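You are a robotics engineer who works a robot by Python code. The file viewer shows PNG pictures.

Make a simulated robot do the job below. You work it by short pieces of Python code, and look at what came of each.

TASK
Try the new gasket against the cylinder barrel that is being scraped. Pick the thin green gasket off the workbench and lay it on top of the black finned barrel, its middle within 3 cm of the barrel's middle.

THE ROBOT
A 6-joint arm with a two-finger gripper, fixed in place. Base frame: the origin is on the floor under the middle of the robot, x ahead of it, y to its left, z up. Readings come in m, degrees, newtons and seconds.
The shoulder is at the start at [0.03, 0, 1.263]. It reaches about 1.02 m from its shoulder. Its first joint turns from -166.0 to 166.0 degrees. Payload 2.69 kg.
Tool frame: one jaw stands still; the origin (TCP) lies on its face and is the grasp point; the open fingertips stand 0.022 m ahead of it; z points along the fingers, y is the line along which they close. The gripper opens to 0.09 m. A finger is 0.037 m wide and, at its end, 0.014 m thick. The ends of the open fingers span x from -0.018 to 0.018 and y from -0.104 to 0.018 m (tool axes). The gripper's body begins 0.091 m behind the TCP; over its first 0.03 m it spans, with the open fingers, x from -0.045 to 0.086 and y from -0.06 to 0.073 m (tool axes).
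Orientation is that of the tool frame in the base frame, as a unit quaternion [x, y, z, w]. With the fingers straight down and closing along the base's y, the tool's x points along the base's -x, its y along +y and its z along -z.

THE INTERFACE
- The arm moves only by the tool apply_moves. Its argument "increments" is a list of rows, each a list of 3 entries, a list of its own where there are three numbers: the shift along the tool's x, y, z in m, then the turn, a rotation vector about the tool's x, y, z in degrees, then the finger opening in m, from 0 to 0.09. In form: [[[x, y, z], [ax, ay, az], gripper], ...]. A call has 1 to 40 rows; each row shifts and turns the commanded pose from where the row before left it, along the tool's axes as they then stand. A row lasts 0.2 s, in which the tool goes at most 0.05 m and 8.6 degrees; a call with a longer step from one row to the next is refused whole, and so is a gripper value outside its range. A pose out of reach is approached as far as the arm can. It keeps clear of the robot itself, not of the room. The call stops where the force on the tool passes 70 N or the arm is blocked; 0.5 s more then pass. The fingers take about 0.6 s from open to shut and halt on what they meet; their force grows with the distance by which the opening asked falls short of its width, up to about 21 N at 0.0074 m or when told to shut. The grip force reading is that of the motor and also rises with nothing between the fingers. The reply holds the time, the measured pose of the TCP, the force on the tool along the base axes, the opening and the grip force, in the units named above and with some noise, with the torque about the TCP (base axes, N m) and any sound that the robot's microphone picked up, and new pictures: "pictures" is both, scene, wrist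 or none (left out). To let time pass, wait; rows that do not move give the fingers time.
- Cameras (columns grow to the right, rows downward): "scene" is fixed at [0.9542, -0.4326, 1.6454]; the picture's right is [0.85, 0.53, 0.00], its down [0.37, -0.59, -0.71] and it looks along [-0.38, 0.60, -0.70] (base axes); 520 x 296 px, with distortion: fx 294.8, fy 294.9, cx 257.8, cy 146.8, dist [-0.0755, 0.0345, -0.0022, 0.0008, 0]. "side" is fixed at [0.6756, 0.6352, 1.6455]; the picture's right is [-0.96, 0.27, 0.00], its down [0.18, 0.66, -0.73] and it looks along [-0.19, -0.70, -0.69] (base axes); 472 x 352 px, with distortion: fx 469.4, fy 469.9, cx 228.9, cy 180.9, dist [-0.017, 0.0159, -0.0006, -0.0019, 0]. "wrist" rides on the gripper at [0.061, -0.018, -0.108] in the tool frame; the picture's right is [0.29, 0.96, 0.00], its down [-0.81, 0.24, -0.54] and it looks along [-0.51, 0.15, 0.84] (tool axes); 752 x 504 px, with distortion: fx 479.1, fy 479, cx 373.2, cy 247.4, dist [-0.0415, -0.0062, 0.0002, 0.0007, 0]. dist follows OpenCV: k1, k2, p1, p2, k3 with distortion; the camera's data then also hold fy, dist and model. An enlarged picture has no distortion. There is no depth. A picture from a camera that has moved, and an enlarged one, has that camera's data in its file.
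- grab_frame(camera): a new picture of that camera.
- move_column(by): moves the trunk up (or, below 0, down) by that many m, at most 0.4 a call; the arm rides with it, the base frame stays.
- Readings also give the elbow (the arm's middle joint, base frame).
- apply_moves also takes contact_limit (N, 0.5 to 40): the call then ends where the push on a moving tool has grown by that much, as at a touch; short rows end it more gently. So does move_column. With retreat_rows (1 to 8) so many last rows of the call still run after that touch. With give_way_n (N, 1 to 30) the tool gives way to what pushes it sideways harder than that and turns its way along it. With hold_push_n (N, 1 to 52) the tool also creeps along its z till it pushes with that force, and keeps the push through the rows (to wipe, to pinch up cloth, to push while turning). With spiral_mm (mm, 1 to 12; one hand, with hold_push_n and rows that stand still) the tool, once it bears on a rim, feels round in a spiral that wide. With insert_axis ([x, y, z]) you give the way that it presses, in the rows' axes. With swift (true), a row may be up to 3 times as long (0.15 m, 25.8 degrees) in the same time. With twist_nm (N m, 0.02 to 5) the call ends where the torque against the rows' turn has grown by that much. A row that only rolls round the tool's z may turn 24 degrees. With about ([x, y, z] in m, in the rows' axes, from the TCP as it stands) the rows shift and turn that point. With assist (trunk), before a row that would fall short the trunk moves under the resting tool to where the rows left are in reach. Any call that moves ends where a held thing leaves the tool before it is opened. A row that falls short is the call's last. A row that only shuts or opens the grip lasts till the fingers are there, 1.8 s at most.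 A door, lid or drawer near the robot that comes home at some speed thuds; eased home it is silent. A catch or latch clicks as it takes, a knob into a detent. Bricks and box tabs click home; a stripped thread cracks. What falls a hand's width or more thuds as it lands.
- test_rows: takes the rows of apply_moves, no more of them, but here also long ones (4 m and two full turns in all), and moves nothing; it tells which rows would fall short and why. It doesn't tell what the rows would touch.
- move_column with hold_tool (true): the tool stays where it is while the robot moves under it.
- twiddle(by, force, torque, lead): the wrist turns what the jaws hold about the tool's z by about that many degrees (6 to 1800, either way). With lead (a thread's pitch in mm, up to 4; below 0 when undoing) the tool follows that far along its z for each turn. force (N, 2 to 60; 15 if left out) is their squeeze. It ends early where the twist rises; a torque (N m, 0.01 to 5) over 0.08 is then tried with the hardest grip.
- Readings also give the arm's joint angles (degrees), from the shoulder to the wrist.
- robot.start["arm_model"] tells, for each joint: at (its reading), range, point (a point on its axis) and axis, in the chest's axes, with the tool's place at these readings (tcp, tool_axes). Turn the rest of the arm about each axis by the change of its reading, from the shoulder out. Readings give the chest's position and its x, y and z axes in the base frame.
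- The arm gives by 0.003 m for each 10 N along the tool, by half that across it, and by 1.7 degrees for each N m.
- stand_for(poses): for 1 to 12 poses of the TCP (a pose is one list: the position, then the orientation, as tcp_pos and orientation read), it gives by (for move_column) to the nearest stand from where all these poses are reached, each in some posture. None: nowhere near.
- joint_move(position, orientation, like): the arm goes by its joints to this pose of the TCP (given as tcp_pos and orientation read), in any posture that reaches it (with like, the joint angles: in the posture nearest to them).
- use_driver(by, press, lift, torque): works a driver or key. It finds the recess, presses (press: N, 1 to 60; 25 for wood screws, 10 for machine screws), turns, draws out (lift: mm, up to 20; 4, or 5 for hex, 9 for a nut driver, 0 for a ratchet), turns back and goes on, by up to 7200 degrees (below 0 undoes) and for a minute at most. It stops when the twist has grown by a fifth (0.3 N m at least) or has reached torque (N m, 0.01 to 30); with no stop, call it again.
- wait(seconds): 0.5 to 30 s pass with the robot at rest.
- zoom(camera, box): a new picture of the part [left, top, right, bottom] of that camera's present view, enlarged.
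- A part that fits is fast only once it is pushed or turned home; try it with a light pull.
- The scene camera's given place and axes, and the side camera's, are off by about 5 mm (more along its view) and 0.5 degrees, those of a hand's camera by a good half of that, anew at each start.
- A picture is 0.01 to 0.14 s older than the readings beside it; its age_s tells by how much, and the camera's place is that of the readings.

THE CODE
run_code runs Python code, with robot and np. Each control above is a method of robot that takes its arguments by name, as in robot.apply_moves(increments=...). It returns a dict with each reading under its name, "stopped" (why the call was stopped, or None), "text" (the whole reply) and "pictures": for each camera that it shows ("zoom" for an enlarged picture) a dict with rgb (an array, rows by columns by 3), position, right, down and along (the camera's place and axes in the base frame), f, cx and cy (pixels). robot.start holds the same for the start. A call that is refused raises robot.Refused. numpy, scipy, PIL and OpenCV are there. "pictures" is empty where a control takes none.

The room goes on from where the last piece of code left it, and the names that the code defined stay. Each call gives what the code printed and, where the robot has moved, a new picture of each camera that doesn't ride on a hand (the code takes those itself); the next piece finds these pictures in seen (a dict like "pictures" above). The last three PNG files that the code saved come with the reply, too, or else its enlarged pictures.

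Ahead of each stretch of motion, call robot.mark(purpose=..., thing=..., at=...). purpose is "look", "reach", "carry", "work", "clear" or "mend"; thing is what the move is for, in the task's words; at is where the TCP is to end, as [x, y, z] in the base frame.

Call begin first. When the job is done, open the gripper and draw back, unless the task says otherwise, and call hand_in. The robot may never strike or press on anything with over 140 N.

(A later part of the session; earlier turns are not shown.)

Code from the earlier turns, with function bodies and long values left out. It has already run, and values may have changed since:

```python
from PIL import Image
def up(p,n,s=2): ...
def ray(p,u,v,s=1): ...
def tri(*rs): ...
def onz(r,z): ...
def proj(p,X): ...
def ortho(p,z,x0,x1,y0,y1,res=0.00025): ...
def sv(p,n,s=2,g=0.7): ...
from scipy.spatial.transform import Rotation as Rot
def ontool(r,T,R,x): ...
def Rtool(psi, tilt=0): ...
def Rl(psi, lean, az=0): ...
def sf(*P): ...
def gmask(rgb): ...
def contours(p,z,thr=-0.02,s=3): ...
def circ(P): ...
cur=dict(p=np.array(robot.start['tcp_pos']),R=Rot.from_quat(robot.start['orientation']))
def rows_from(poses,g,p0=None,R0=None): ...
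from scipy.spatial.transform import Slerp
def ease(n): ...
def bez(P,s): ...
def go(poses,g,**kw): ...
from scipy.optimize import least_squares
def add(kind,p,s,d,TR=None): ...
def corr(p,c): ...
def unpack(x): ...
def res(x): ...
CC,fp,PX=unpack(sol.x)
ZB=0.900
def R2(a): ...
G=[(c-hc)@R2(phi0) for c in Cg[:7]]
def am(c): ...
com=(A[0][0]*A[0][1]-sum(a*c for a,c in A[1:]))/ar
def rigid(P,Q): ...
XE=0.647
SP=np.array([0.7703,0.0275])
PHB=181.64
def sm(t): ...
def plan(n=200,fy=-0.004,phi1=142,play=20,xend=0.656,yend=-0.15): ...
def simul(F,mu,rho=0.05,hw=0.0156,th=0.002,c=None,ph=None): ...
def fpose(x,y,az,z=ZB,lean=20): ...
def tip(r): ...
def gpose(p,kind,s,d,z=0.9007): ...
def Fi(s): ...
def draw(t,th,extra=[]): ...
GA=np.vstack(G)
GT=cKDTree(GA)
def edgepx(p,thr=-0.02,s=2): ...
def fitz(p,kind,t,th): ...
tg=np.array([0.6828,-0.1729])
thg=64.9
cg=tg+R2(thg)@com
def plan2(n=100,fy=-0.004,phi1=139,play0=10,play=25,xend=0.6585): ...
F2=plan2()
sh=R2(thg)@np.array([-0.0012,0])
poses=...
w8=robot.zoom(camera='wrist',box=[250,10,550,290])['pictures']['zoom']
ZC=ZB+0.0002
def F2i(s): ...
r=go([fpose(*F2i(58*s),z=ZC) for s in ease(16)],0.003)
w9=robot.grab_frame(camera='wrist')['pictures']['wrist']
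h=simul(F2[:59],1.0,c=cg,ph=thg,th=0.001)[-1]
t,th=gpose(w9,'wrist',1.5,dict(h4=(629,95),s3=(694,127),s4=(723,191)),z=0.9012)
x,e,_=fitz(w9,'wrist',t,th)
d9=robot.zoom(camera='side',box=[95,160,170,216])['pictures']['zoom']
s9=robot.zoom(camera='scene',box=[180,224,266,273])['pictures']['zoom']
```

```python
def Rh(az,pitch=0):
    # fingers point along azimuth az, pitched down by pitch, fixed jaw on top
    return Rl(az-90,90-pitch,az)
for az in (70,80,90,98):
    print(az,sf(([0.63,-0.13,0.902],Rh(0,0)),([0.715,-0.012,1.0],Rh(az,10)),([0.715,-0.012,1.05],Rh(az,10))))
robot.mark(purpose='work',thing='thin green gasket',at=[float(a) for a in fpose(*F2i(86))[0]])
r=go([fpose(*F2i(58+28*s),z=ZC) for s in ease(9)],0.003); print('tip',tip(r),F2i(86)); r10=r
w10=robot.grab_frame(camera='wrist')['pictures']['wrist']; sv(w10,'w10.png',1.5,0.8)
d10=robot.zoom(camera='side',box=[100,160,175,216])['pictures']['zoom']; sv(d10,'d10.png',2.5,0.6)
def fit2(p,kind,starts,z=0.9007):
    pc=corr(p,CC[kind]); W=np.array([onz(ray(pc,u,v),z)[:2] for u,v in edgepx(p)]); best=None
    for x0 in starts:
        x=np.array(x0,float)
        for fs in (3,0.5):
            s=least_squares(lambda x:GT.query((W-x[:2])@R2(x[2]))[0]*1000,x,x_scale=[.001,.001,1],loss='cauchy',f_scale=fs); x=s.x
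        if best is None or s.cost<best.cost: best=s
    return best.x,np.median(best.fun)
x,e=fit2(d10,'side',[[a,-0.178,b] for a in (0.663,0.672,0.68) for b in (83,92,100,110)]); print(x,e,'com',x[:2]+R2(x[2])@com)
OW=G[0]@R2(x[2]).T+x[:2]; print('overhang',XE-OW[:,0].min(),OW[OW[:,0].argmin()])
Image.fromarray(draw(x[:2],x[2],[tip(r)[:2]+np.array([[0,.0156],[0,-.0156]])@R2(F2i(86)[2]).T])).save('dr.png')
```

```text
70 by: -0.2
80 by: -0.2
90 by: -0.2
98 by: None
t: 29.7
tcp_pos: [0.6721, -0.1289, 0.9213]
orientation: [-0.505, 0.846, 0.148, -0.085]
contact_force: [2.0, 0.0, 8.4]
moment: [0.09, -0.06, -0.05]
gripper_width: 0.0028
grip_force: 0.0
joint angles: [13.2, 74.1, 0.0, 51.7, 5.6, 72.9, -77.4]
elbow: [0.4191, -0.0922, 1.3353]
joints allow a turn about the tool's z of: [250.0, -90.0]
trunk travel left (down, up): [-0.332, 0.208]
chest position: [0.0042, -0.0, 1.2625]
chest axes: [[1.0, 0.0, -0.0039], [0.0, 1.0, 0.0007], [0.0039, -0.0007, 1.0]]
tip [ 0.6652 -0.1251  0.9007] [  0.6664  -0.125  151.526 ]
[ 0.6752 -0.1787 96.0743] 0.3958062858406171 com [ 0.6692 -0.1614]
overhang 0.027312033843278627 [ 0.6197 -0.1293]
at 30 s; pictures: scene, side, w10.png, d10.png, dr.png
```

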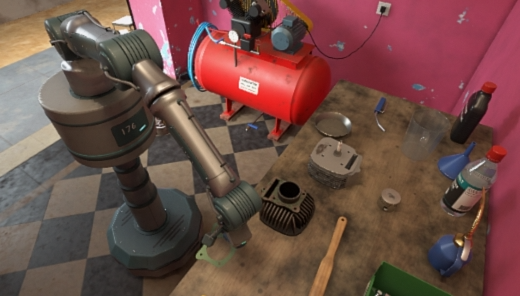

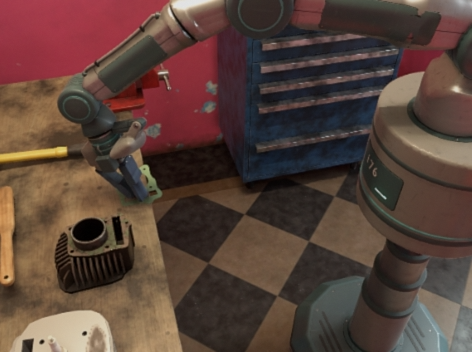

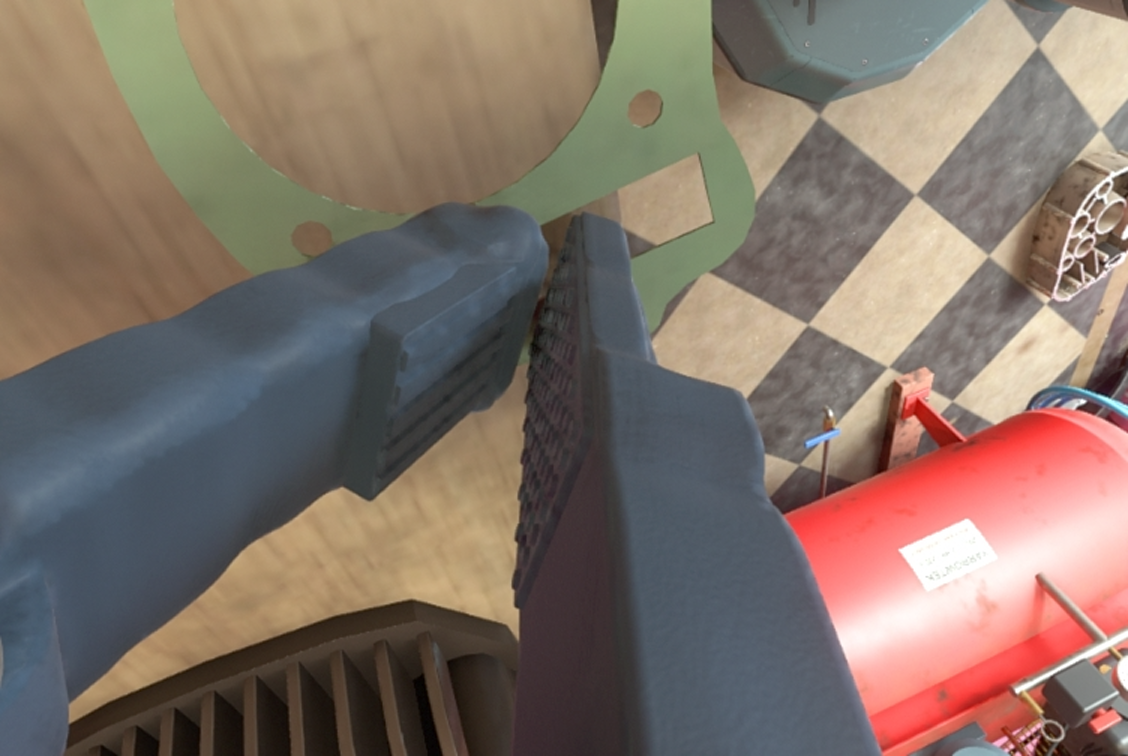

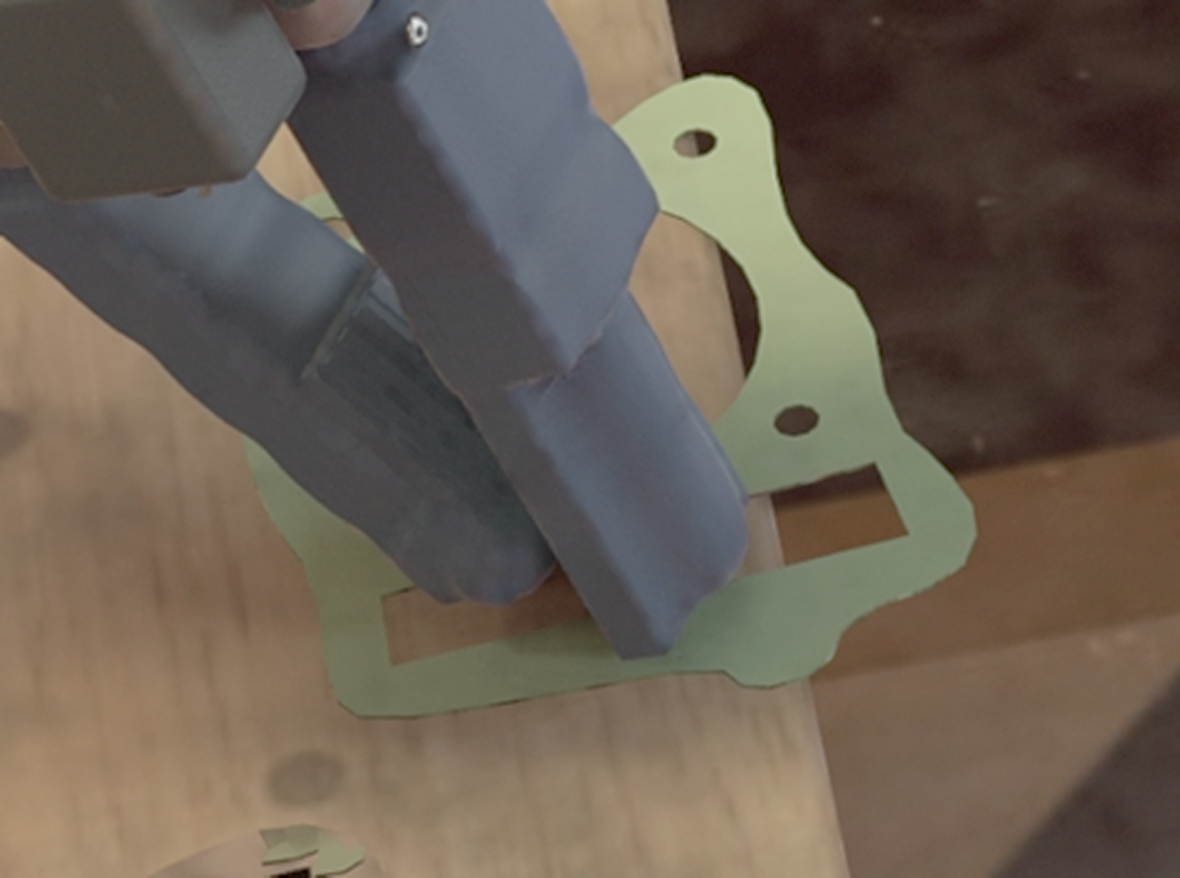

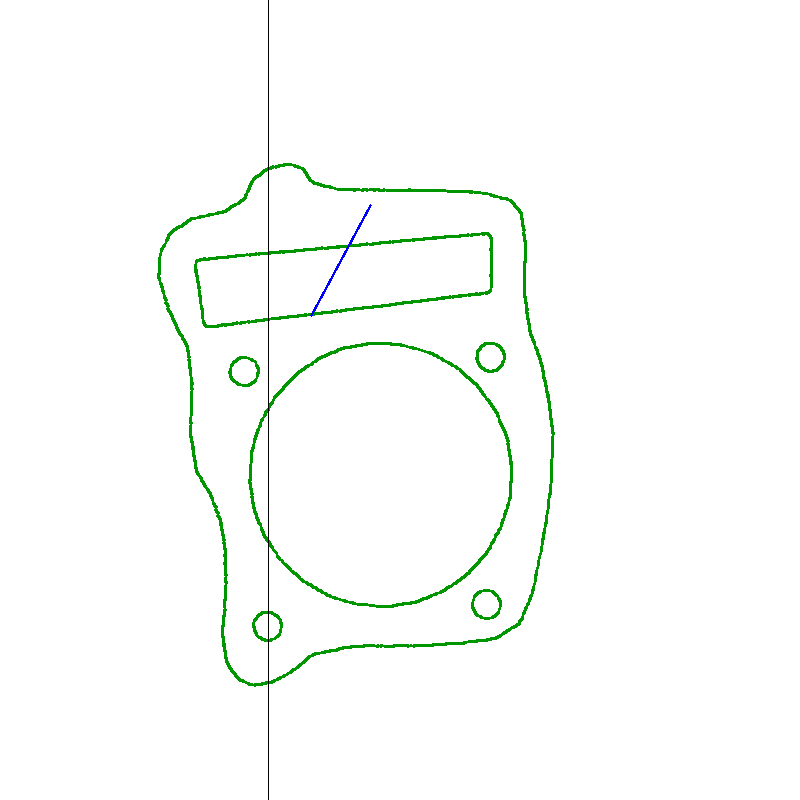

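```python
AM=robot.start['arm_model']; AT=np.array(AM['at']); PT=np.array(AM['point']); AX=np.array(AM['axis']); RG=np.array(AM['range'])
CH=np.array(r10['chest position']); CA=np.array(r10['chest axes']).T
def fk(q,dz=0,full=False):
    R=np.eye(3);t=np.zeros(3);pts=[]
    for i in range(7):
        pts.append(R@PT[i]+t)
        if i==2: continue
        Ri=Rot.from_rotvec(AX[i]/np.linalg.norm(AX[i])*np.radians(q[i]-AT[i])).as_matrix()
        t=t+R@(PT[i]-Ri@PT[i]); R=R@Ri
    p=CH+[0,0,dz]+CA@(R@np.array(AM['tcp'])+t); Rt=Rot.from_matrix(CA@R@np.array(AM['tool_axes']).T)
    return (p,Rt,[CH+[0,0,dz]+CA@a for a in pts]) if full else (p,Rt)
def ik(p,R,q0,dz=0):
    def f(q):
        a,b=fk(q,dz); return np.r_[(a-p)*1000,(R.inv()*b).as_rotvec(degrees=True)*3,1e-3*(q-q0)]
    s=least_squares(f,np.array(q0,float)); return s.x,np.abs(s.fun[:6]).max()
q10=np.array(r10['joint angles']); print(fk(q10)[0],fk(q10)[1].as_quat(),r10['tcp_pos'])
gx=x.copy(); GP=np.array([0.630,-0.133]); gl=(GP-gx[:2])@R2(gx[2]); print('grasp in gasket',gl)
azp=PHB-gx[2]; PP=SP+R2(PHB)@gl; print(azp,PP)
for dz in (0,-0.1,-0.15,-0.2):
    print(dz)
    for p,R,q0 in (([0.605,-0.133,0.906],Rh(0),[20,80,0,95,-20,-95,80]),([0.63,-0.133,0.902],Rh(0),[20,80,0,95,-20,-95,80]),([0.65,-0.10,1.04],Rh(40,5),[20,60,0,85,-60,-85,110]),([*PP,1.04],Rh(azp,10),[20,80,0,45,-80,-100,130]),([*PP,0.998],Rh(azp,10),[20,80,0,45,-80,-100,130])):
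        print(*[np.round(a,1) for a in ik(np.array(p),R,np.array(q0,float),dz)])
```

```text
[ 0.6712 -0.1281  0.9229] [-0.5052  0.8462  0.1474 -0.0836] [0.6721, -0.1289, 0.9213]
grasp in gasket [0.0503 0.0401]
85.56570616290084 [ 0.7212 -0.014 ]
0
[  21.5   81.9    0.   111.2  -22.1 -102.3   85. ] 0.0
[ 20.2  82.2  -0.  107.3 -20.4 -99.1  86.6] 0.0
[ 29.9  62.3   0.  104.1 -71.6 -80.5 102.8] 0.0
[  20.2   79.5   -0.    51.3 -107.9  -95.   136.9] 0.0
[  20.2   85.1   -0.    46.  -108.   -94.9  136.5] 0.0
-0.1
[ 21.5  67.4   0.  123.1 -21.9 -99.9  86. ] 0.0
[ 20.1  67.8  -0.  119.2 -20.3 -96.7  87.5] 0.0
[ 29.9  49.2   0.  109.9 -72.9 -78.3 109.8] 0.0
[  20.2   68.3   -0.    58.5 -107.6  -96.2  140.7] 0.0
[  20.2   72.7    0.    56.3 -107.8  -95.6  138.6] 0.0
-0.15
[ 21.5  59.7  -0.  127.8 -21.7 -97.1  87.1] 0.0
[ 20.1  60.3   0.  123.9 -20.2 -94.1  88.4] 0.0
[ 29.9  43.   -0.  111.3 -73.9 -76.9 114.5] 0.0
[  20.2   63.7   -0.    59.9 -107.2  -97.2  143.8] 0.0
[  20.2   67.5    0.    58.8 -107.5  -96.4  141.1] 0.0
-0.2
[ 21.5  51.7   0.  131.7 -21.5 -93.3  88.7] 0.0
[ 20.1  52.6   0.  127.7 -20.1 -90.5  89.8] 0.0
[ 29.9  37.1   0.  111.8 -75.1 -75.5 119.9] 0.0
[  20.2   59.6    0.    60.1 -106.7  -98.3  147.6] 0.0
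[  20.2   63.    -0.    60.1 -107.1  -97.4  144.3] 0.0
at 30 s; pictures: none, as the robot has not moved
```

```python
pre=np.array([0.592,-0.133,0.910]); 
qa,_=ik(cur['p'],cur['R'],q10); qb,_=ik(pre,Rh(0),np.array([20,80,0,105,-20,-100,85.]))
n=36; tt=(np.arange(n)+1)/n
So=np.r_[0,0,ease(n-2)]; Sp=ease(n); Sp=0.5*Sp+0.5*np.sin(tt*np.pi/2)
poses=[];qs=[];q=qa.copy()
for so,sp in zip(So,Sp):
    p=bez([cur['p'],cur['p']+[0,0,0.07],[0.575,-0.133,0.99],pre],sp); qq=qa+(qb-qa)*so
    def f(v):
        q_=qq.copy(); q_[[0,1,3]]=v; return (fk(q_)[0]-p)*1000
    qq[[0,1,3]]=least_squares(f,qq[[0,1,3]]).x; qs.append(qq); poses.append((p,fk(qq)[1]))
poses[-1]=(pre,Rh(0))
gs=[0.003 if i<18 else min(0.018,0.003+0.005*(i-17)) for i in range(n)]
rows=rows_from(poses,gs); print([round(np.linalg.norm(a[1]),1) for a in rows])
hand=np.array([[sx*.018,y,z] for sx in(-1,1) for y,z in((0,.022),(.018,.018),(-.025,.013),(-.038,.008),(-.062,-.09))]+[[x_,y_,z_] for x_ in(-.045,.086) for y_ in(-.06,.073) for z_ in(-.091,-.12)]+[[0,.14,-.12]])
for (p,R),q in list(zip(poses,qs))[::3]+[(poses[-1],qs[-1])]:
    W=p+R.apply(hand); m=W[:,0]>0.615
    print(p,np.round(q),W[m,2].min() if m.any() else None)
tr=robot.test_rows(increments=rows)['text']; print(tr)
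print(robot.test_rows(increments=rows_from(poses[::2]+[poses[-1],([0.63,-0.133,0.902],Rh(0)),([0.63,-0.133,0.95],Rh(5)),([0.65,-0.10,1.04],Rh(40,5)),([*PP,1.04],Rh(azp,10)),([*PP,0.99],Rh(azp,0)),([PP[0],PP[1]-0.06,1.0],Rh(azp,0))],0.01))['text'])
```

```text
[np.float64(0.1), np.float64(0.0), np.float64(0.4), np.float64(1.3), np.float64(2.1), np.float64(2.9), np.float64(3.7), np.float64(4.5), np.float64(5.3), np.float64(6.0), np.float64(6.8), np.float64(6.7), np.float64(6.7), np.float64(6.7), np.float64(6.7), np.float64(6.7), np.float64(6.8), np.float64(6.9), np.float64(7.0), np.float64(7.1), np.float64(7.3), np.float64(7.4), np.float64(7.6), np.float64(7.8), np.float64(7.9), np.float64(8.1), np.float64(8.3), np.float64(8.5), np.float64(7.6), np.float64(6.7), np.float64(5.8), np.float64(4.8), np.float64(3.8), np.float64(2.8), np.float64(1.7), np.float64(0.6)]
[ 0.6732 -0.1288  0.9254] [ 13.  75.  -0.  50.   5.  74. -77.] 0.9046398859389928
[ 0.6705 -0.1289  0.9401] [ 13.  72.  -0.  54.   5.  73. -75.] 0.9191539747025327
[ 0.6632 -0.1292  0.9542] [ 13.  66.  -0.  64.   4.  64. -68.] 0.9321238214264403
[ 0.651  -0.1297  0.9654] [ 12.  58.  -0.  79.   1.  48. -53.] 0.9428368001190086
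[ 0.6363 -0.1304  0.971 ] [ 12.  50.  -0.  95.  -2.  27. -34.] 0.9473999391098824
[ 0.6217 -0.1311  0.971 ] [ 12.  46.  -0. 107.  -6.   6. -15.] 0.9560667742648978
[ 0.6089 -0.1317  0.9662] [ 14.  46.  -0. 117.  -9. -15.   4.] 0.9568672240695891
[ 0.5989 -0.1323  0.9572] [ 16.  49.  -0. 123. -12. -36.  23.] 0.9526500904272085
[ 0.5926 -0.1326  0.9451] [ 19.  56.  -0. 126. -16. -57.  41.] 0.9433426297425135
[ 0.5901 -0.1329  0.9309] [ 21.  65.  -0. 124. -19. -78.  60.] 0.9465827607699557
[ 0.5906 -0.133   0.9187] [ 22.  75.  -0. 119. -21. -94.  75.] None
[ 0.5917 -0.133   0.9114] [  22.   80.    0.  114.  -23. -102.   83.] None
[ 0.592 -0.133  0.91 ] [  22.   82.    0.  113.  -23. -104.   84.] None
every row is in reach
every row is in reach
at 30 s; pictures: scene, side
```

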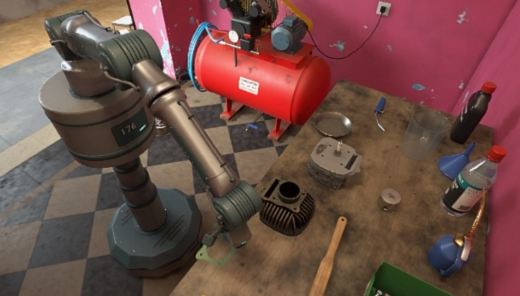

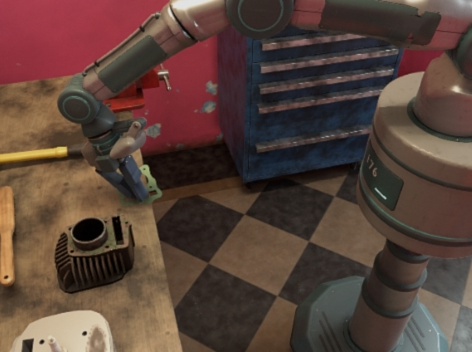

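```python
robot.mark(purpose='reach',thing='thin green gasket',at=[0.630,-0.133,0.902])
r=go(poses,gs); r11=r; print(Rh(0).as_quat(),(Rot.from_quat(r['orientation'])*Rh(0).inv()).as_rotvec(degrees=True))
w11=robot.grab_frame(camera='wrist')['pictures']['wrist']; sv(w11,'w11.png',1.5,0.8)
d11=robot.zoom(camera='side',box=[105,150,205,225])['pictures']['zoom']; sv(d11,'d11.png',2.5,0.6)
s11=robot.zoom(camera='scene',box=[160,215,256,275])['pictures']['zoom']; sv(s11,'s11.png',2,0.7)
print(fit2(d11,'side',[gx]),fit2(s11,'scene',[gx]))
```

```text
t: 37.4
tcp_pos: [0.5921, -0.1327, 0.9079]
orientation: [0.501, 0.501, 0.498, 0.5]
contact_force: [-0.6, 0.9, 0.4]
moment: [0.0, -0.01, 0.03]
gripper_width: 0.0177
grip_force: 0.0
joint angles: [22.3, 81.8, 0.0, 113.6, -22.9, -104.3, 83.8]
elbow: [0.4065, -0.1549, 1.2818]
joints allow a turn about the tool's z of: [0.0, -250.0]
trunk travel left (down, up): [-0.332, 0.208]
chest position: [0.0049, -0.0007, 1.2627]
chest axes: [[1.0, 0.0, -0.0032], [0.0, 1.0, 0.0011], [0.0032, -0.0011, 1.0]]
[0.5 0.5 0.5 0.5] [-0.1146  0.2292 -0.1146]
(array([ 0.6749, -0.1786, 96.5301]), np.float64(0.22810210101923561)) (array([ 0.6747, -0.1786, 96.4898]), np.float64(0.20601100374460252))
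at 37 s; pictures: scene, side, w11.png, d11.png, s11.png
```

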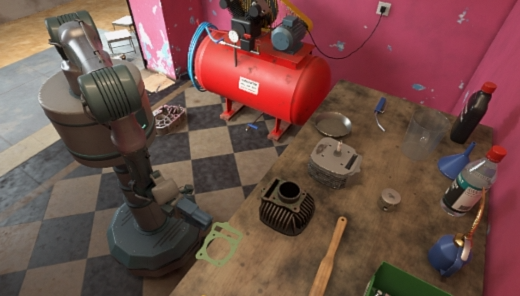

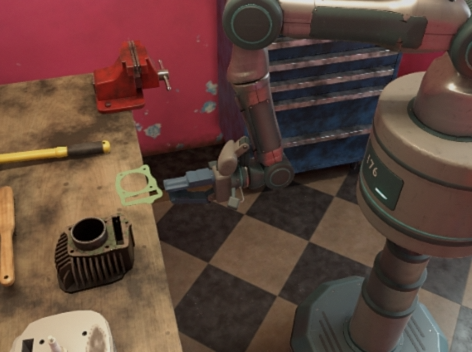

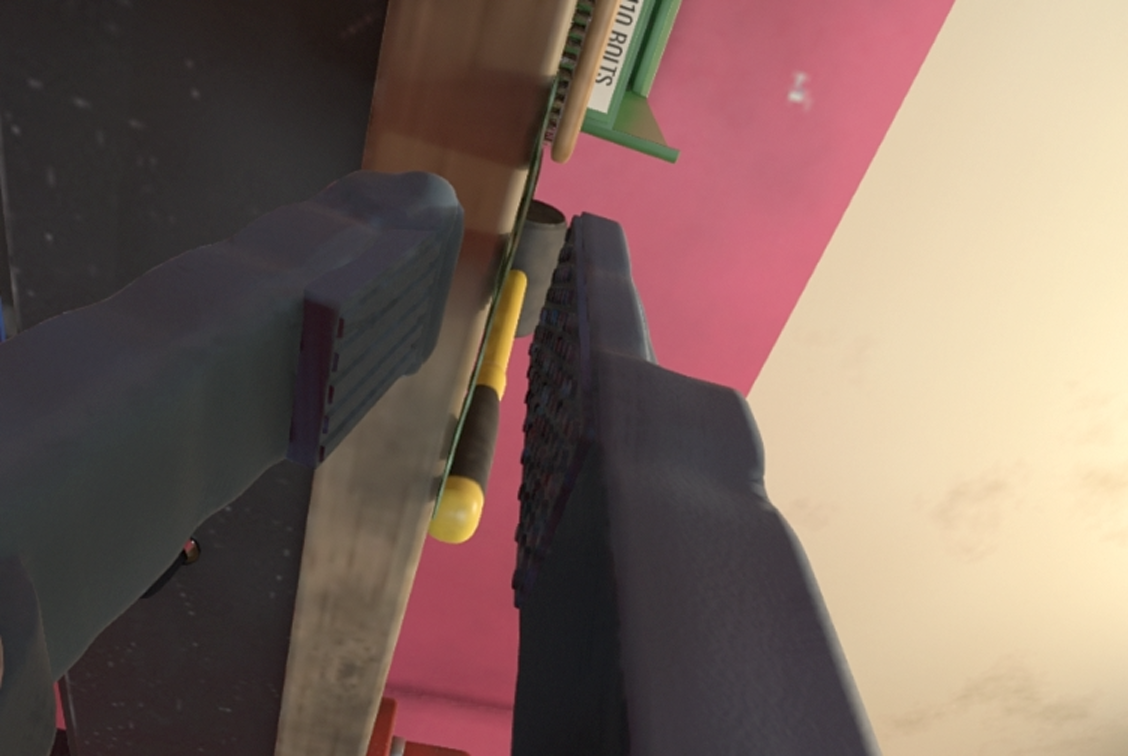

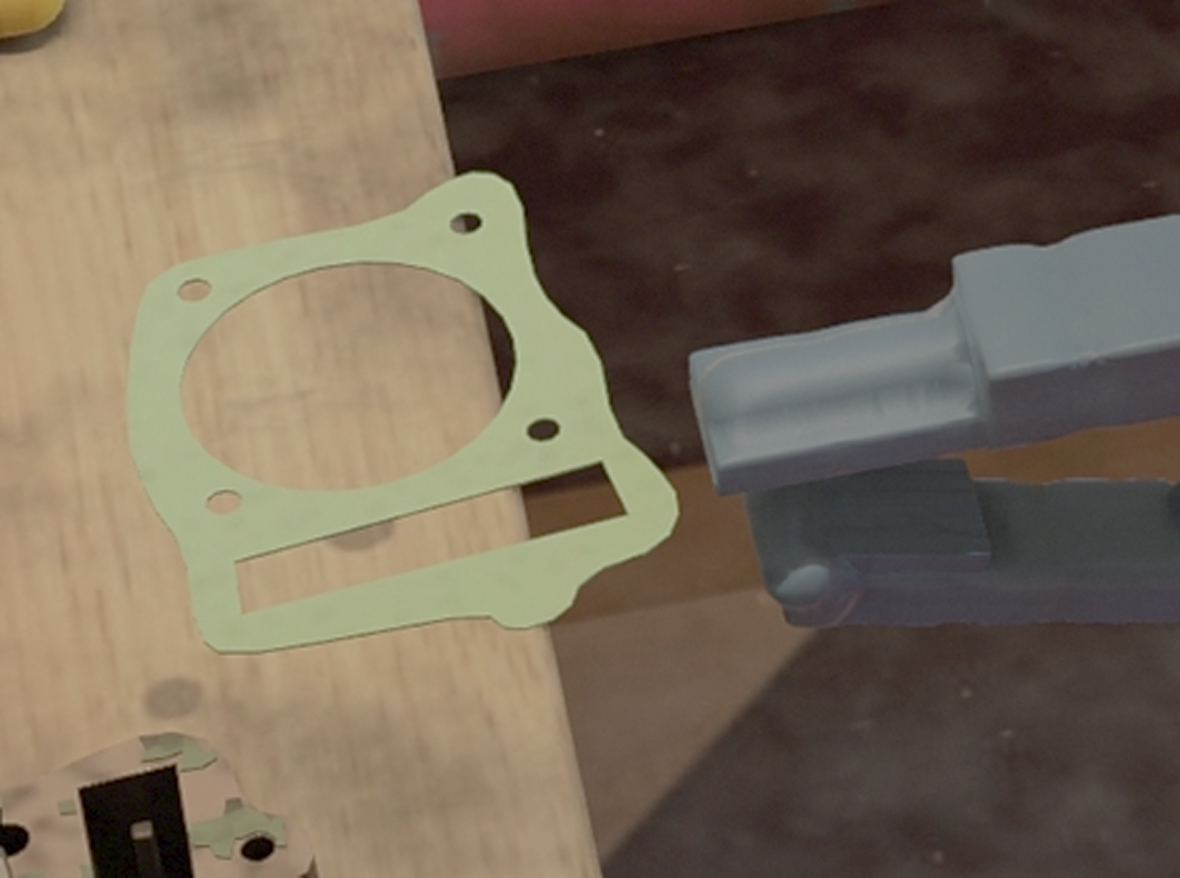

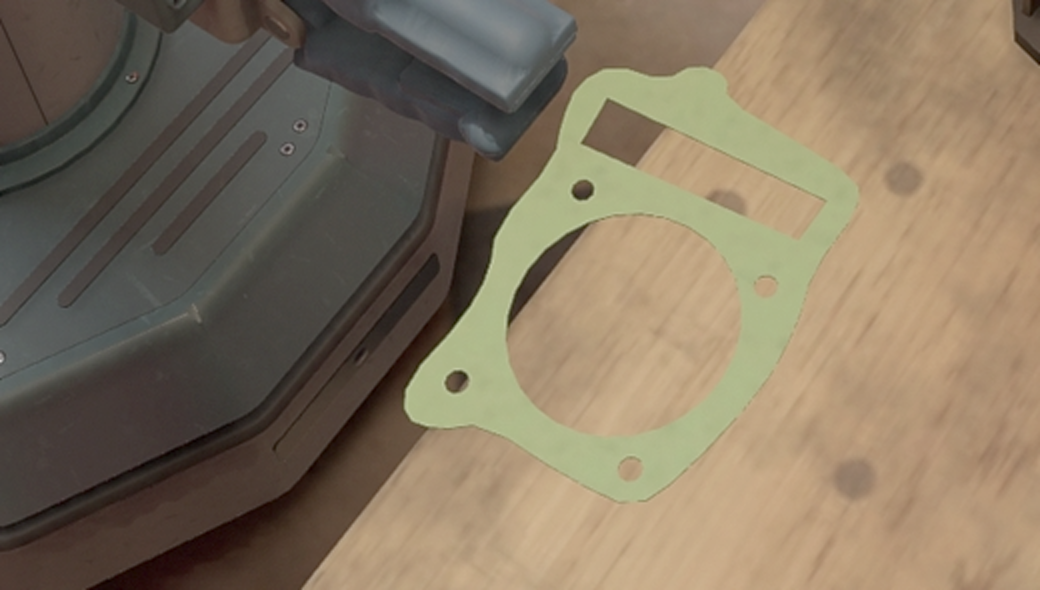

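```python
gx=np.array([0.6748,-0.1786,96.5])
wc=corr(w11,CC['wrist'])
for uv in ((497,300),(470,400),(440,500)):
    o,d=ray(wc,*uv,1.5); print(o+d*(0.626-o[0])/d[0])
print('fixed tip +x corner',tri(ray(corr(d11,CC['side']),718,494,2.5),ray(corr(s11,CC['scene']),575,42,2)),np.array(r11['tcp_pos'])+Rot.from_quat(r11['orientation']).apply([0.0156,0.0007,0.0218]))
g=np.array([0.631,-0.135,0.9047])
poses=[(bez([cur['p'],[0.622,-0.135,0.909],g],s),Rh(0)) for s in ease(8)]
r=go(poses,0.018,contact_limit=4); r12=r
w12=robot.zoom(camera='wrist',box=[200,40,520,300])['pictures']['zoom']; sv(w12,'w12.png',1.5,0.7)
d12=robot.zoom(camera='side',box=[105,155,185,215])['pictures']['zoom']; sv(d12,'d12.png',2.5,0.6)
print(fit2(d12,'side',[gx]))
```

```text
[ 0.626  -0.1475  0.8987]
[ 0.626  -0.1756  0.8991]
[ 0.626  -0.2097  0.8987]
fixed tip +x corner (array([ 0.6115, -0.119 ,  0.9083]), [0.00015384386873683152, 0.00015384386873686733]) [ 0.6139 -0.1171  0.9085]
t: 39.7
tcp_pos: [0.6285, -0.135, 0.9006]
orientation: [0.501, 0.501, 0.498, 0.5]
contact_force: [-0.2, -0.1, 0.0]
moment: [0.07, 0.0, -0.01]
gripper_width: 0.0177
grip_force: 0.1
joint angles: [20.5, 82.1, 0.0, 107.8, -20.7, -99.2, 86.2]
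elbow: [0.4118, -0.1402, 1.2788]
joints allow a turn about the tool's z of: [80.0, -250.0]
trunk travel left (down, up): [-0.332, 0.208]
chest position: [0.0051, -0.0006, 1.2627]
chest axes: [[1.0, 0.0, -0.0034], [0.0, 1.0, 0.001], [0.0034, -0.001, 1.0]]
(array([ 0.675 , -0.1787, 96.4621]), np.float64(0.17514573051495563))
at 40 s; pictures: scene, side, w12.png, d12.png
```

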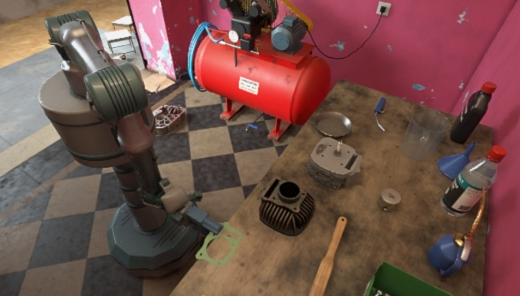

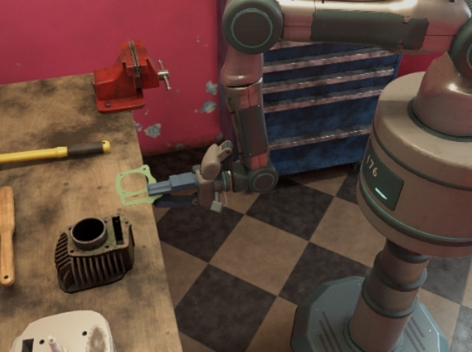

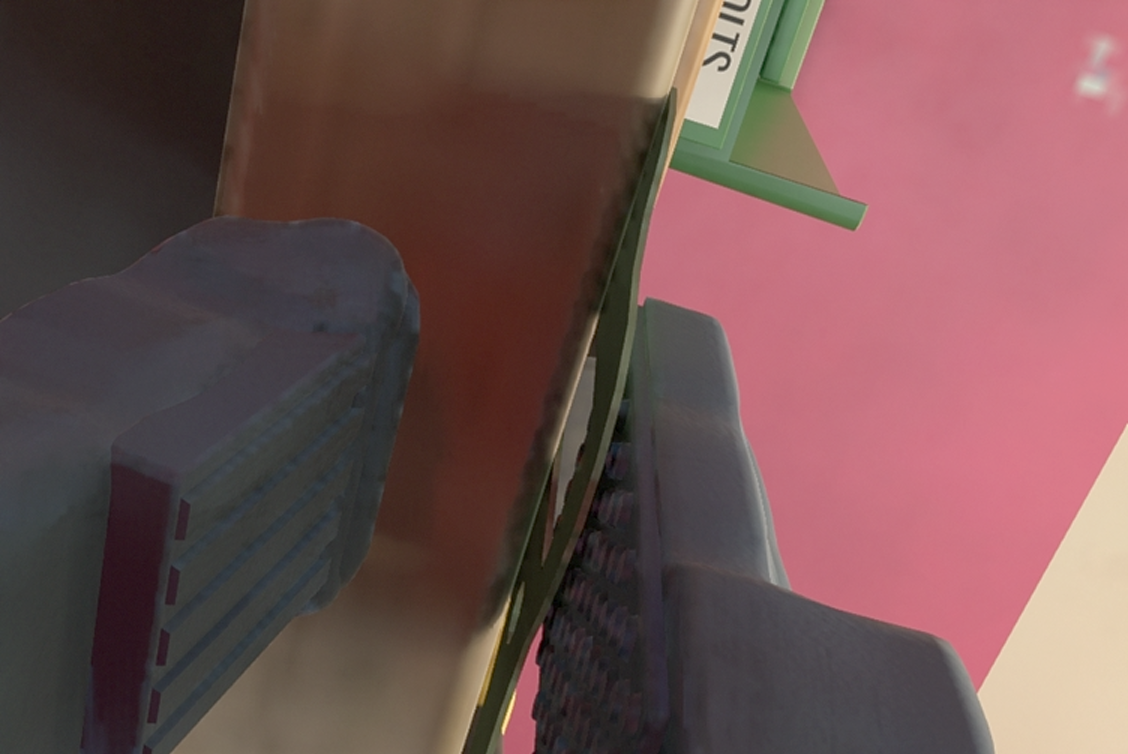

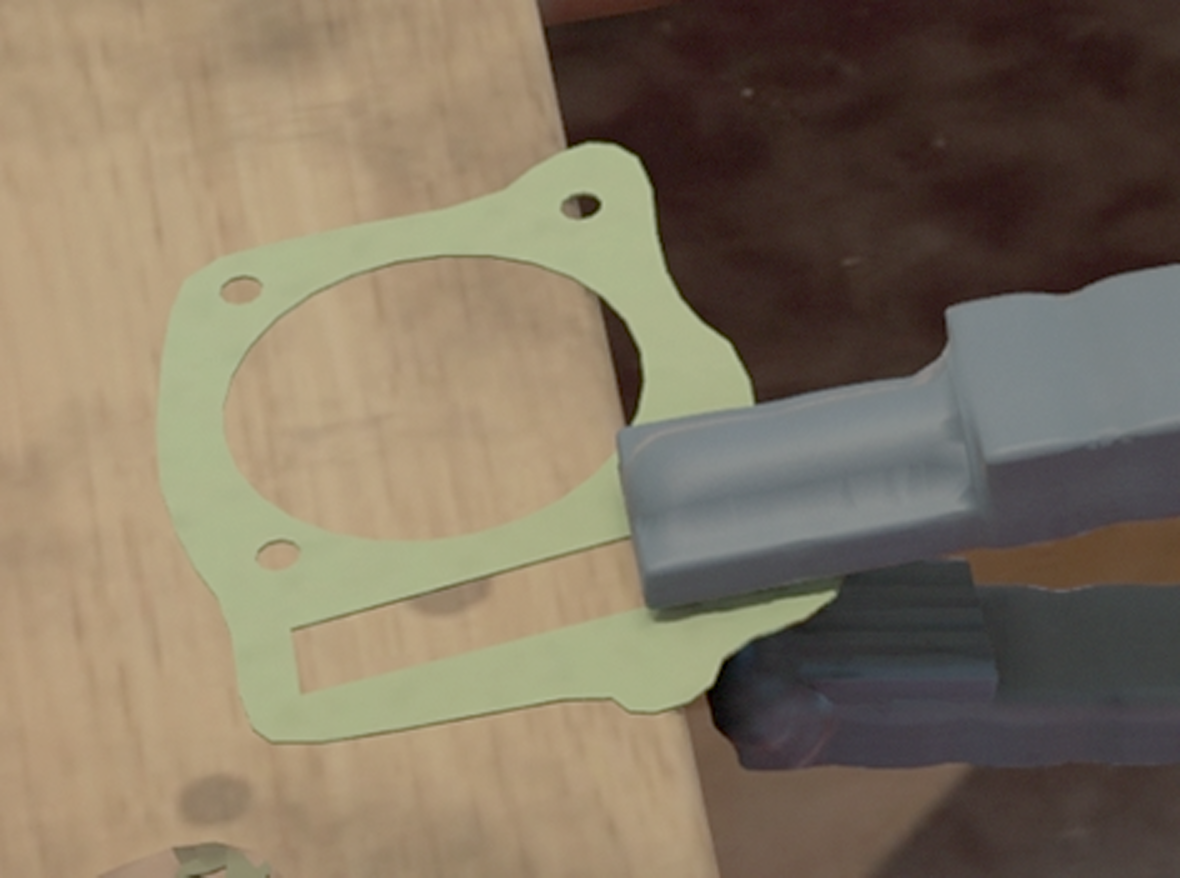

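```python
dc=corr(d12,CC['side'])
print('tip corner',onz(ray(dc,652,612,2.5),0.9020))
s12=robot.zoom(camera='scene',box=[180,215,256,265])['pictures']['zoom']; sv(s12,'s12.png',2,0.7)
print('knob front',onz(ray(dc,712,700,2.5),0.876))
```

```text
tip corner [ 0.6489 -0.1208  0.902 ]
knob front [ 0.6418 -0.1257  0.876 ]
at 40 s; pictures: s12.png
```

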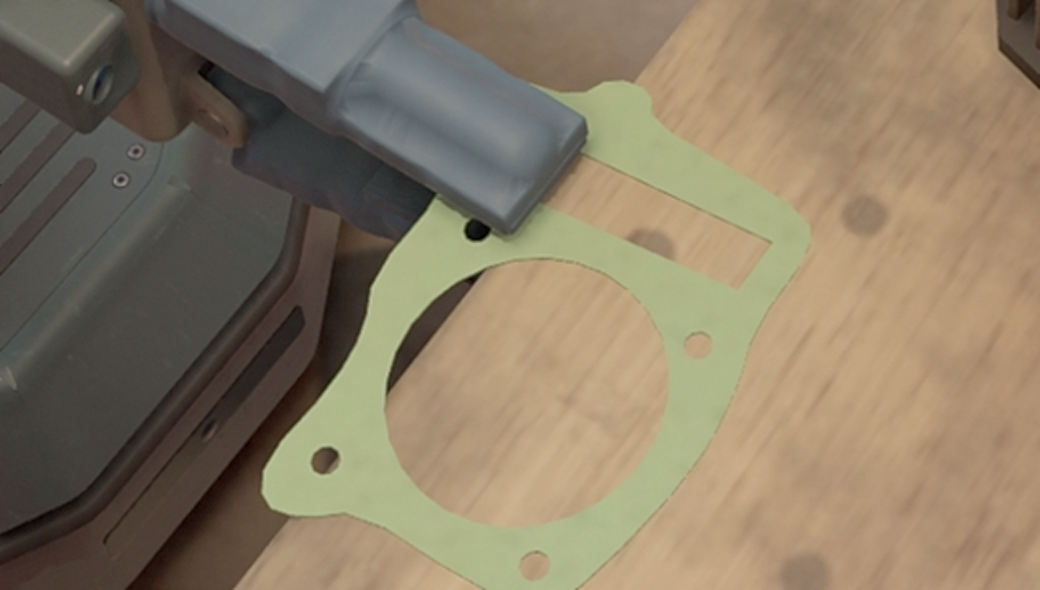

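```python
b=cur['p'].copy()
poses=[(b+d,Rh(0)) for d in ([0.0015,0,0.001],[0.0037,0,0.0013],[0.005,0,0.0013],[0.005,0,0.0013],[0.005,0,0.0013])]
r=go(poses,[0.014,0.010,0.006,0.0,0.0]); r13=r
w13=robot.zoom(camera='wrist',box=[200,40,520,300])['pictures']['zoom']; sv(w13,'w13.png',1.5,0.7)
d13=robot.zoom(camera='side',box=[105,155,185,215])['pictures']['zoom']; sv(d13,'d13.png',2.5,0.6)
s13=robot.zoom(camera='scene',box=[180,220,256,270])['pictures']['zoom']
print(fit2(d13,'side',[gx]),fit2(s13,'scene',[gx]))
```

```text
t: 41.4
tcp_pos: [0.6343, -0.1345, 0.9038]
orientation: [0.502, 0.502, 0.497, 0.499]
contact_force: [-0.4, -1.0, 1.2]
mean force: [0.27, -0.13, 0.2]
moment: [0.03, 0.01, 0.01]
gripper_width: 0.0008
grip_force: 16.6
joint angles: [20.1, 81.6, 0.0, 107.5, -20.2, -98.4, 86.8]
elbow: [0.4131, -0.1392, 1.284]
joints allow a turn about the tool's z of: [80.0, -250.0]
trunk travel left (down, up): [-0.332, 0.208]
chest position: [0.0051, -0.0006, 1.2627]
chest axes: [[1.0, 0.0, -0.0034], [0.0, 1.0, 0.001], [0.0034, -0.001, 1.0]]
(array([ 0.6738, -0.1816, 96.6048]), np.float64(0.38073008078263126)) (array([ 0.6726, -0.1775, 96.5773]), np.float64(0.24383799152873836))
at 41 s; pictures: scene, side, w13.png, d13.png
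```

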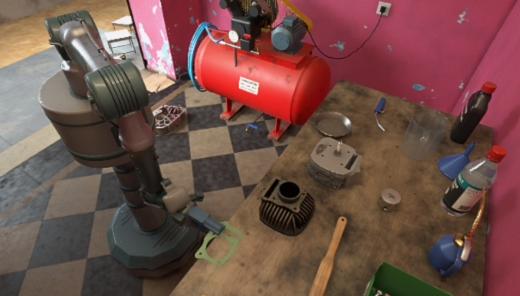

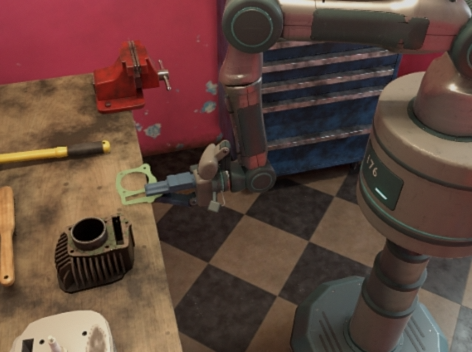

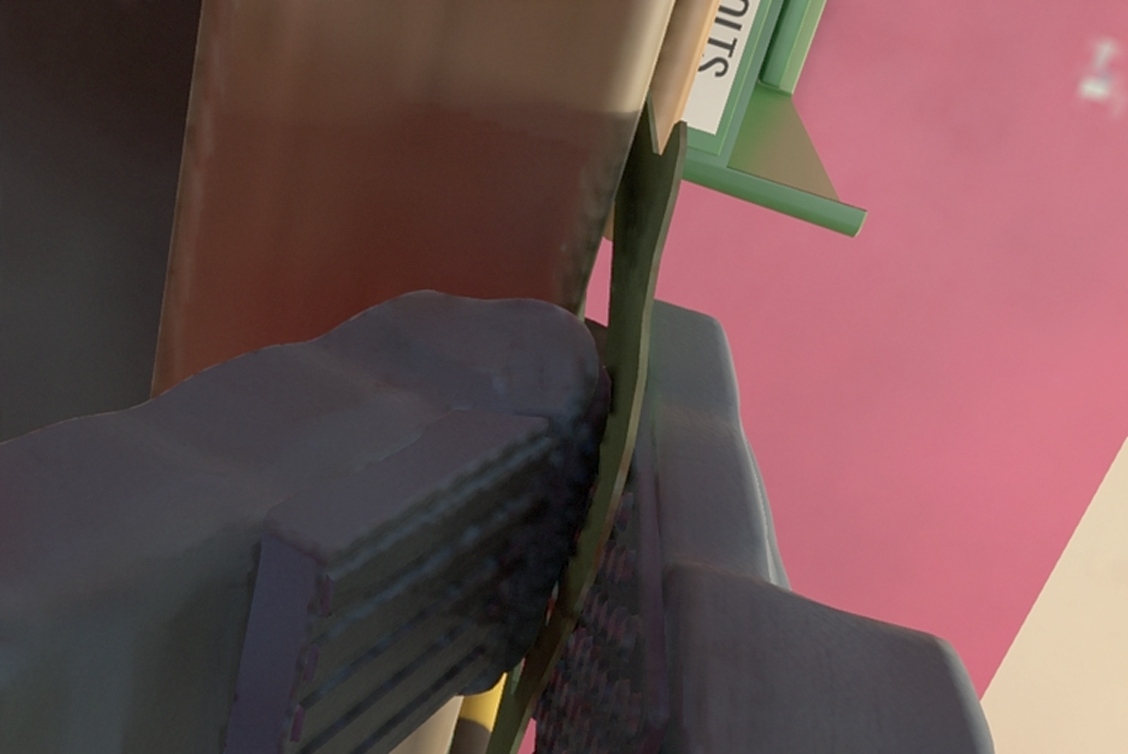

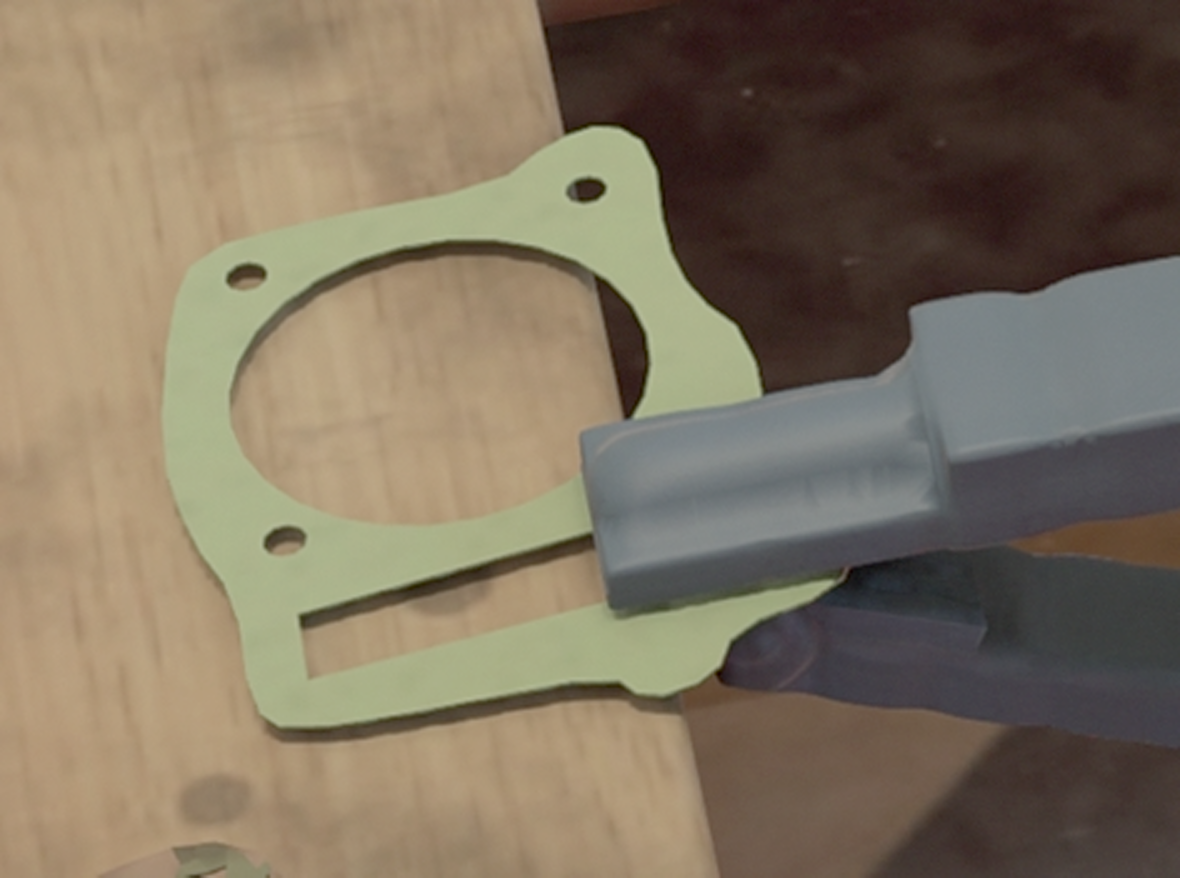

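```python
def fit6(views,p0,R0):
    data=[]
    for p,kind in views:
        pc=corr(p,CC[kind]); data.append((pc['position'],np.array([ray(pc,u,v)[1] for u,v in edgepx(p)])))
    def f(x):
        R=(Rot.from_rotvec(x[3:],degrees=True)*R0).as_matrix(); out=[]
        for o,D in data:
            o2=R.T@(o-x[:3]); D2=D@R; W=o2+D2*(-o2[2]/D2[:,2])[:,None]; out.append(GT.query(W[:,:2])[0]*1000)
        return np.concatenate(out)
    x=np.r_[p0,0,0,0]
    for fs in (2,0.4):
        s=least_squares(f,x,x_scale=[.001]*3+[1]*3,loss='cauchy',f_scale=fs); x=s.x
    return x[:3],Rot.from_rotvec(x[3:],degrees=True)*R0,np.median(s.fun)
pg,Rg,e=fit6([(d13,'side'),(s13,'scene')],[0.6735,-0.1788,0.9038],Rot.from_euler('z',96.6,degrees=True)); print(pg,Rg.as_euler('zyx',degrees=True),e)
Rt=Rot.from_quat(r13['orientation']); Hloc=Rt.inv().apply(pg-np.array(r13['tcp_pos'])); Rloc=Rt.inv()*Rg; print(Hloc)
def tool_for(hole,tilt,phi=PHB,taz=48):
    Rg=Rot.from_rotvec(np.radians(tilt)*np.array([-np.sin(np.radians(taz)),np.cos(np.radians(taz)),0]))*Rot.from_euler('z',phi,degrees=True)
    R=Rg*Rloc.inv(); return np.array(hole)-R.apply(Hloc),R
pH,RH=tool_for([*SP,1.010],9); print(pH,RH.as_matrix())
n=22; S=ease(n); sl=Slerp([0,1],Rot.concatenate([cur['R'],RH]))
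poses=[(bez([cur['p'],cur['p']+[-0.003,0,0.11],pH+[-0.04,-0.04,0.045],pH],s),sl(sm((s-0.1)/0.95)/sm(0.9/0.95))) for s in S]
Gloc=Hloc+Rloc.apply(np.c_[GA[::6],np.zeros(len(GA[::6]))])
hand=np.array([[sx*.018,y,z] for sx in(-1,1) for y,z in((-.007,.007),(-.019,.005),(-.027,-.012),(-.04,-.04),(-.062,-.09))]+[[x_,-.06,z_] for x_ in(-.045,.086) for z_ in(-.091,-.12,-.25)])
def clear(W):
    def box(lo,hi): return np.linalg.norm(np.maximum(0,np.maximum(np.array(lo)-W,W-np.array(hi))),axis=1).min()
    cyl=np.hypot(np.maximum(0,np.linalg.norm(W[:,:2]-SP,axis=1)-0.0312),np.maximum(0,W[:,2]-0.994)).min()
    return np.round([box([XE,-1,0],[1.3,1,0.9]),box([.69,-.052,0.9],[.846,.09,.972]),cyl],3)
for p,R in poses[::2]+poses[-1:]: print(p,clear(p+R.apply(Gloc)),clear(p+R.apply(hand)))
rows=rows_from(poses,0.0); print(max(np.linalg.norm(a[1]) for a in rows),robot.test_rows(increments=rows)['text'])
```

```text
[ 0.6736 -0.1786  0.9037] [96.5912  0.6574 -0.1671] 0.27647965490276677
[-0.044   0.0001  0.0394]
[ 0.7235 -0.0074  1.0188] [[-0.991   0.1053  0.0821]
 [ 0.0939  0.1127  0.9892]
 [ 0.0949  0.988  -0.1216]]
[ 0.636  -0.135   0.9078] [0.008 0.056 0.12 ] [0.004 0.08  0.161]
[ 0.6359 -0.1344  0.9219] [0.022 0.055 0.12 ] [0.007 0.08  0.161]
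[ 0.6376 -0.1304  0.9477] [0.048 0.051 0.115] [0.029 0.076 0.157]
[ 0.6433 -0.1198  0.9783] [0.077 0.035 0.098] [0.053 0.065 0.146]
[ 0.6522 -0.1046  1.0026] [0.1   0.029 0.073] [0.07  0.053 0.132]
[ 0.6636 -0.0862  1.0205] [0.115 0.043 0.053] [0.077 0.047 0.116]
[ 0.6769 -0.066   1.0316] [0.122 0.05  0.037] [0.079 0.046 0.099]
[ 0.6915 -0.0456  1.0356] [0.123 0.051 0.029] [0.083 0.04  0.072]
[ 0.7065 -0.0262  1.0322] [0.117 0.045 0.023] [0.08  0.032 0.045]
[ 0.7175 -0.0136  1.0248] [0.109 0.037 0.016] [0.072 0.018 0.025]
[ 0.7228 -0.008   1.0196] [0.103 0.031 0.012] [0.067 0.011 0.016]
[ 0.7235 -0.0074  1.0188] [0.102 0.03  0.011] [0.066 0.011 0.015]
8.18578902918769 every row is in reach
at 41 s; pictures: scene, side
```

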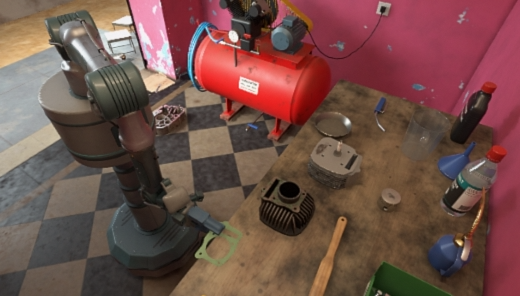

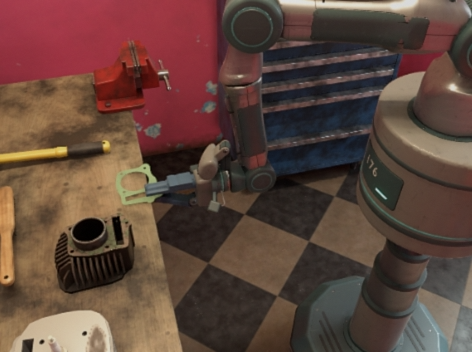

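```python
robot.mark(purpose='carry',thing='thin green gasket',at=[float(pH[0]),float(pH[1]),1.001])
r=go(poses,0.0); r14=r
def look(tag):
    d=robot.zoom(camera='side',box=[50,190,145,265])['pictures']['zoom']; sv(d,'d'+tag+'.png',2.5,0.6)
    s=robot.zoom(camera='scene',box=[245,165,331,215])['pictures']['zoom']; sv(s,'s'+tag+'.png',2.2,0.7)
    w=robot.grab_frame(camera='wrist')['pictures']['wrist']; sv(w,'w'+tag+'.png',1.5,0.7)
    return d,s,w
d14,s14,w14=look('14')
def held(r): R=Rot.from_quat(r['orientation']); return np.array(r['tcp_pos'])+R.apply(Hloc),R*Rloc
print(held(r)[0],held(r)[1].as_euler('zyx',degrees=True))
pg,Rg,e=fit6([(d14,'side'),(s14,'scene')],*held(r)); print(pg,Rg.as_euler('zyx',degrees=True),e)
```

```text
t: 46.3
tcp_pos: [0.7237, -0.0059, 1.0147]
orientation: [0.067, 0.747, 0.661, -0.005]
contact_force: [0.0, -0.3, -0.1]
moment: [0.01, -0.01, 0.01]
gripper_width: 0.0008
grip_force: 16.3
joint angles: [19.7, 83.5, 0.0, 48.6, -105.5, -96.0, 141.4]
elbow: [0.4153, -0.1395, 1.2703]
joints allow a turn about the tool's z of: [30.0, -310.0]
trunk travel left (down, up): [-0.332, 0.208]
chest position: [0.0052, -0.0015, 1.2616]
chest axes: [[1.0, 0.0, -0.0041], [0.0, 1.0, 0.0012], [0.0041, -0.0012, 1.0]]
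[0.7705 0.029  1.0057] [-177.955     6.092    -6.9434]
[0.7695 0.0291 1.0053] [-177.7461    6.4347   -7.535 ] 0.30629816999900344
at 46 s; pictures: scene, side, d14.png, s14.png, w14.png
```

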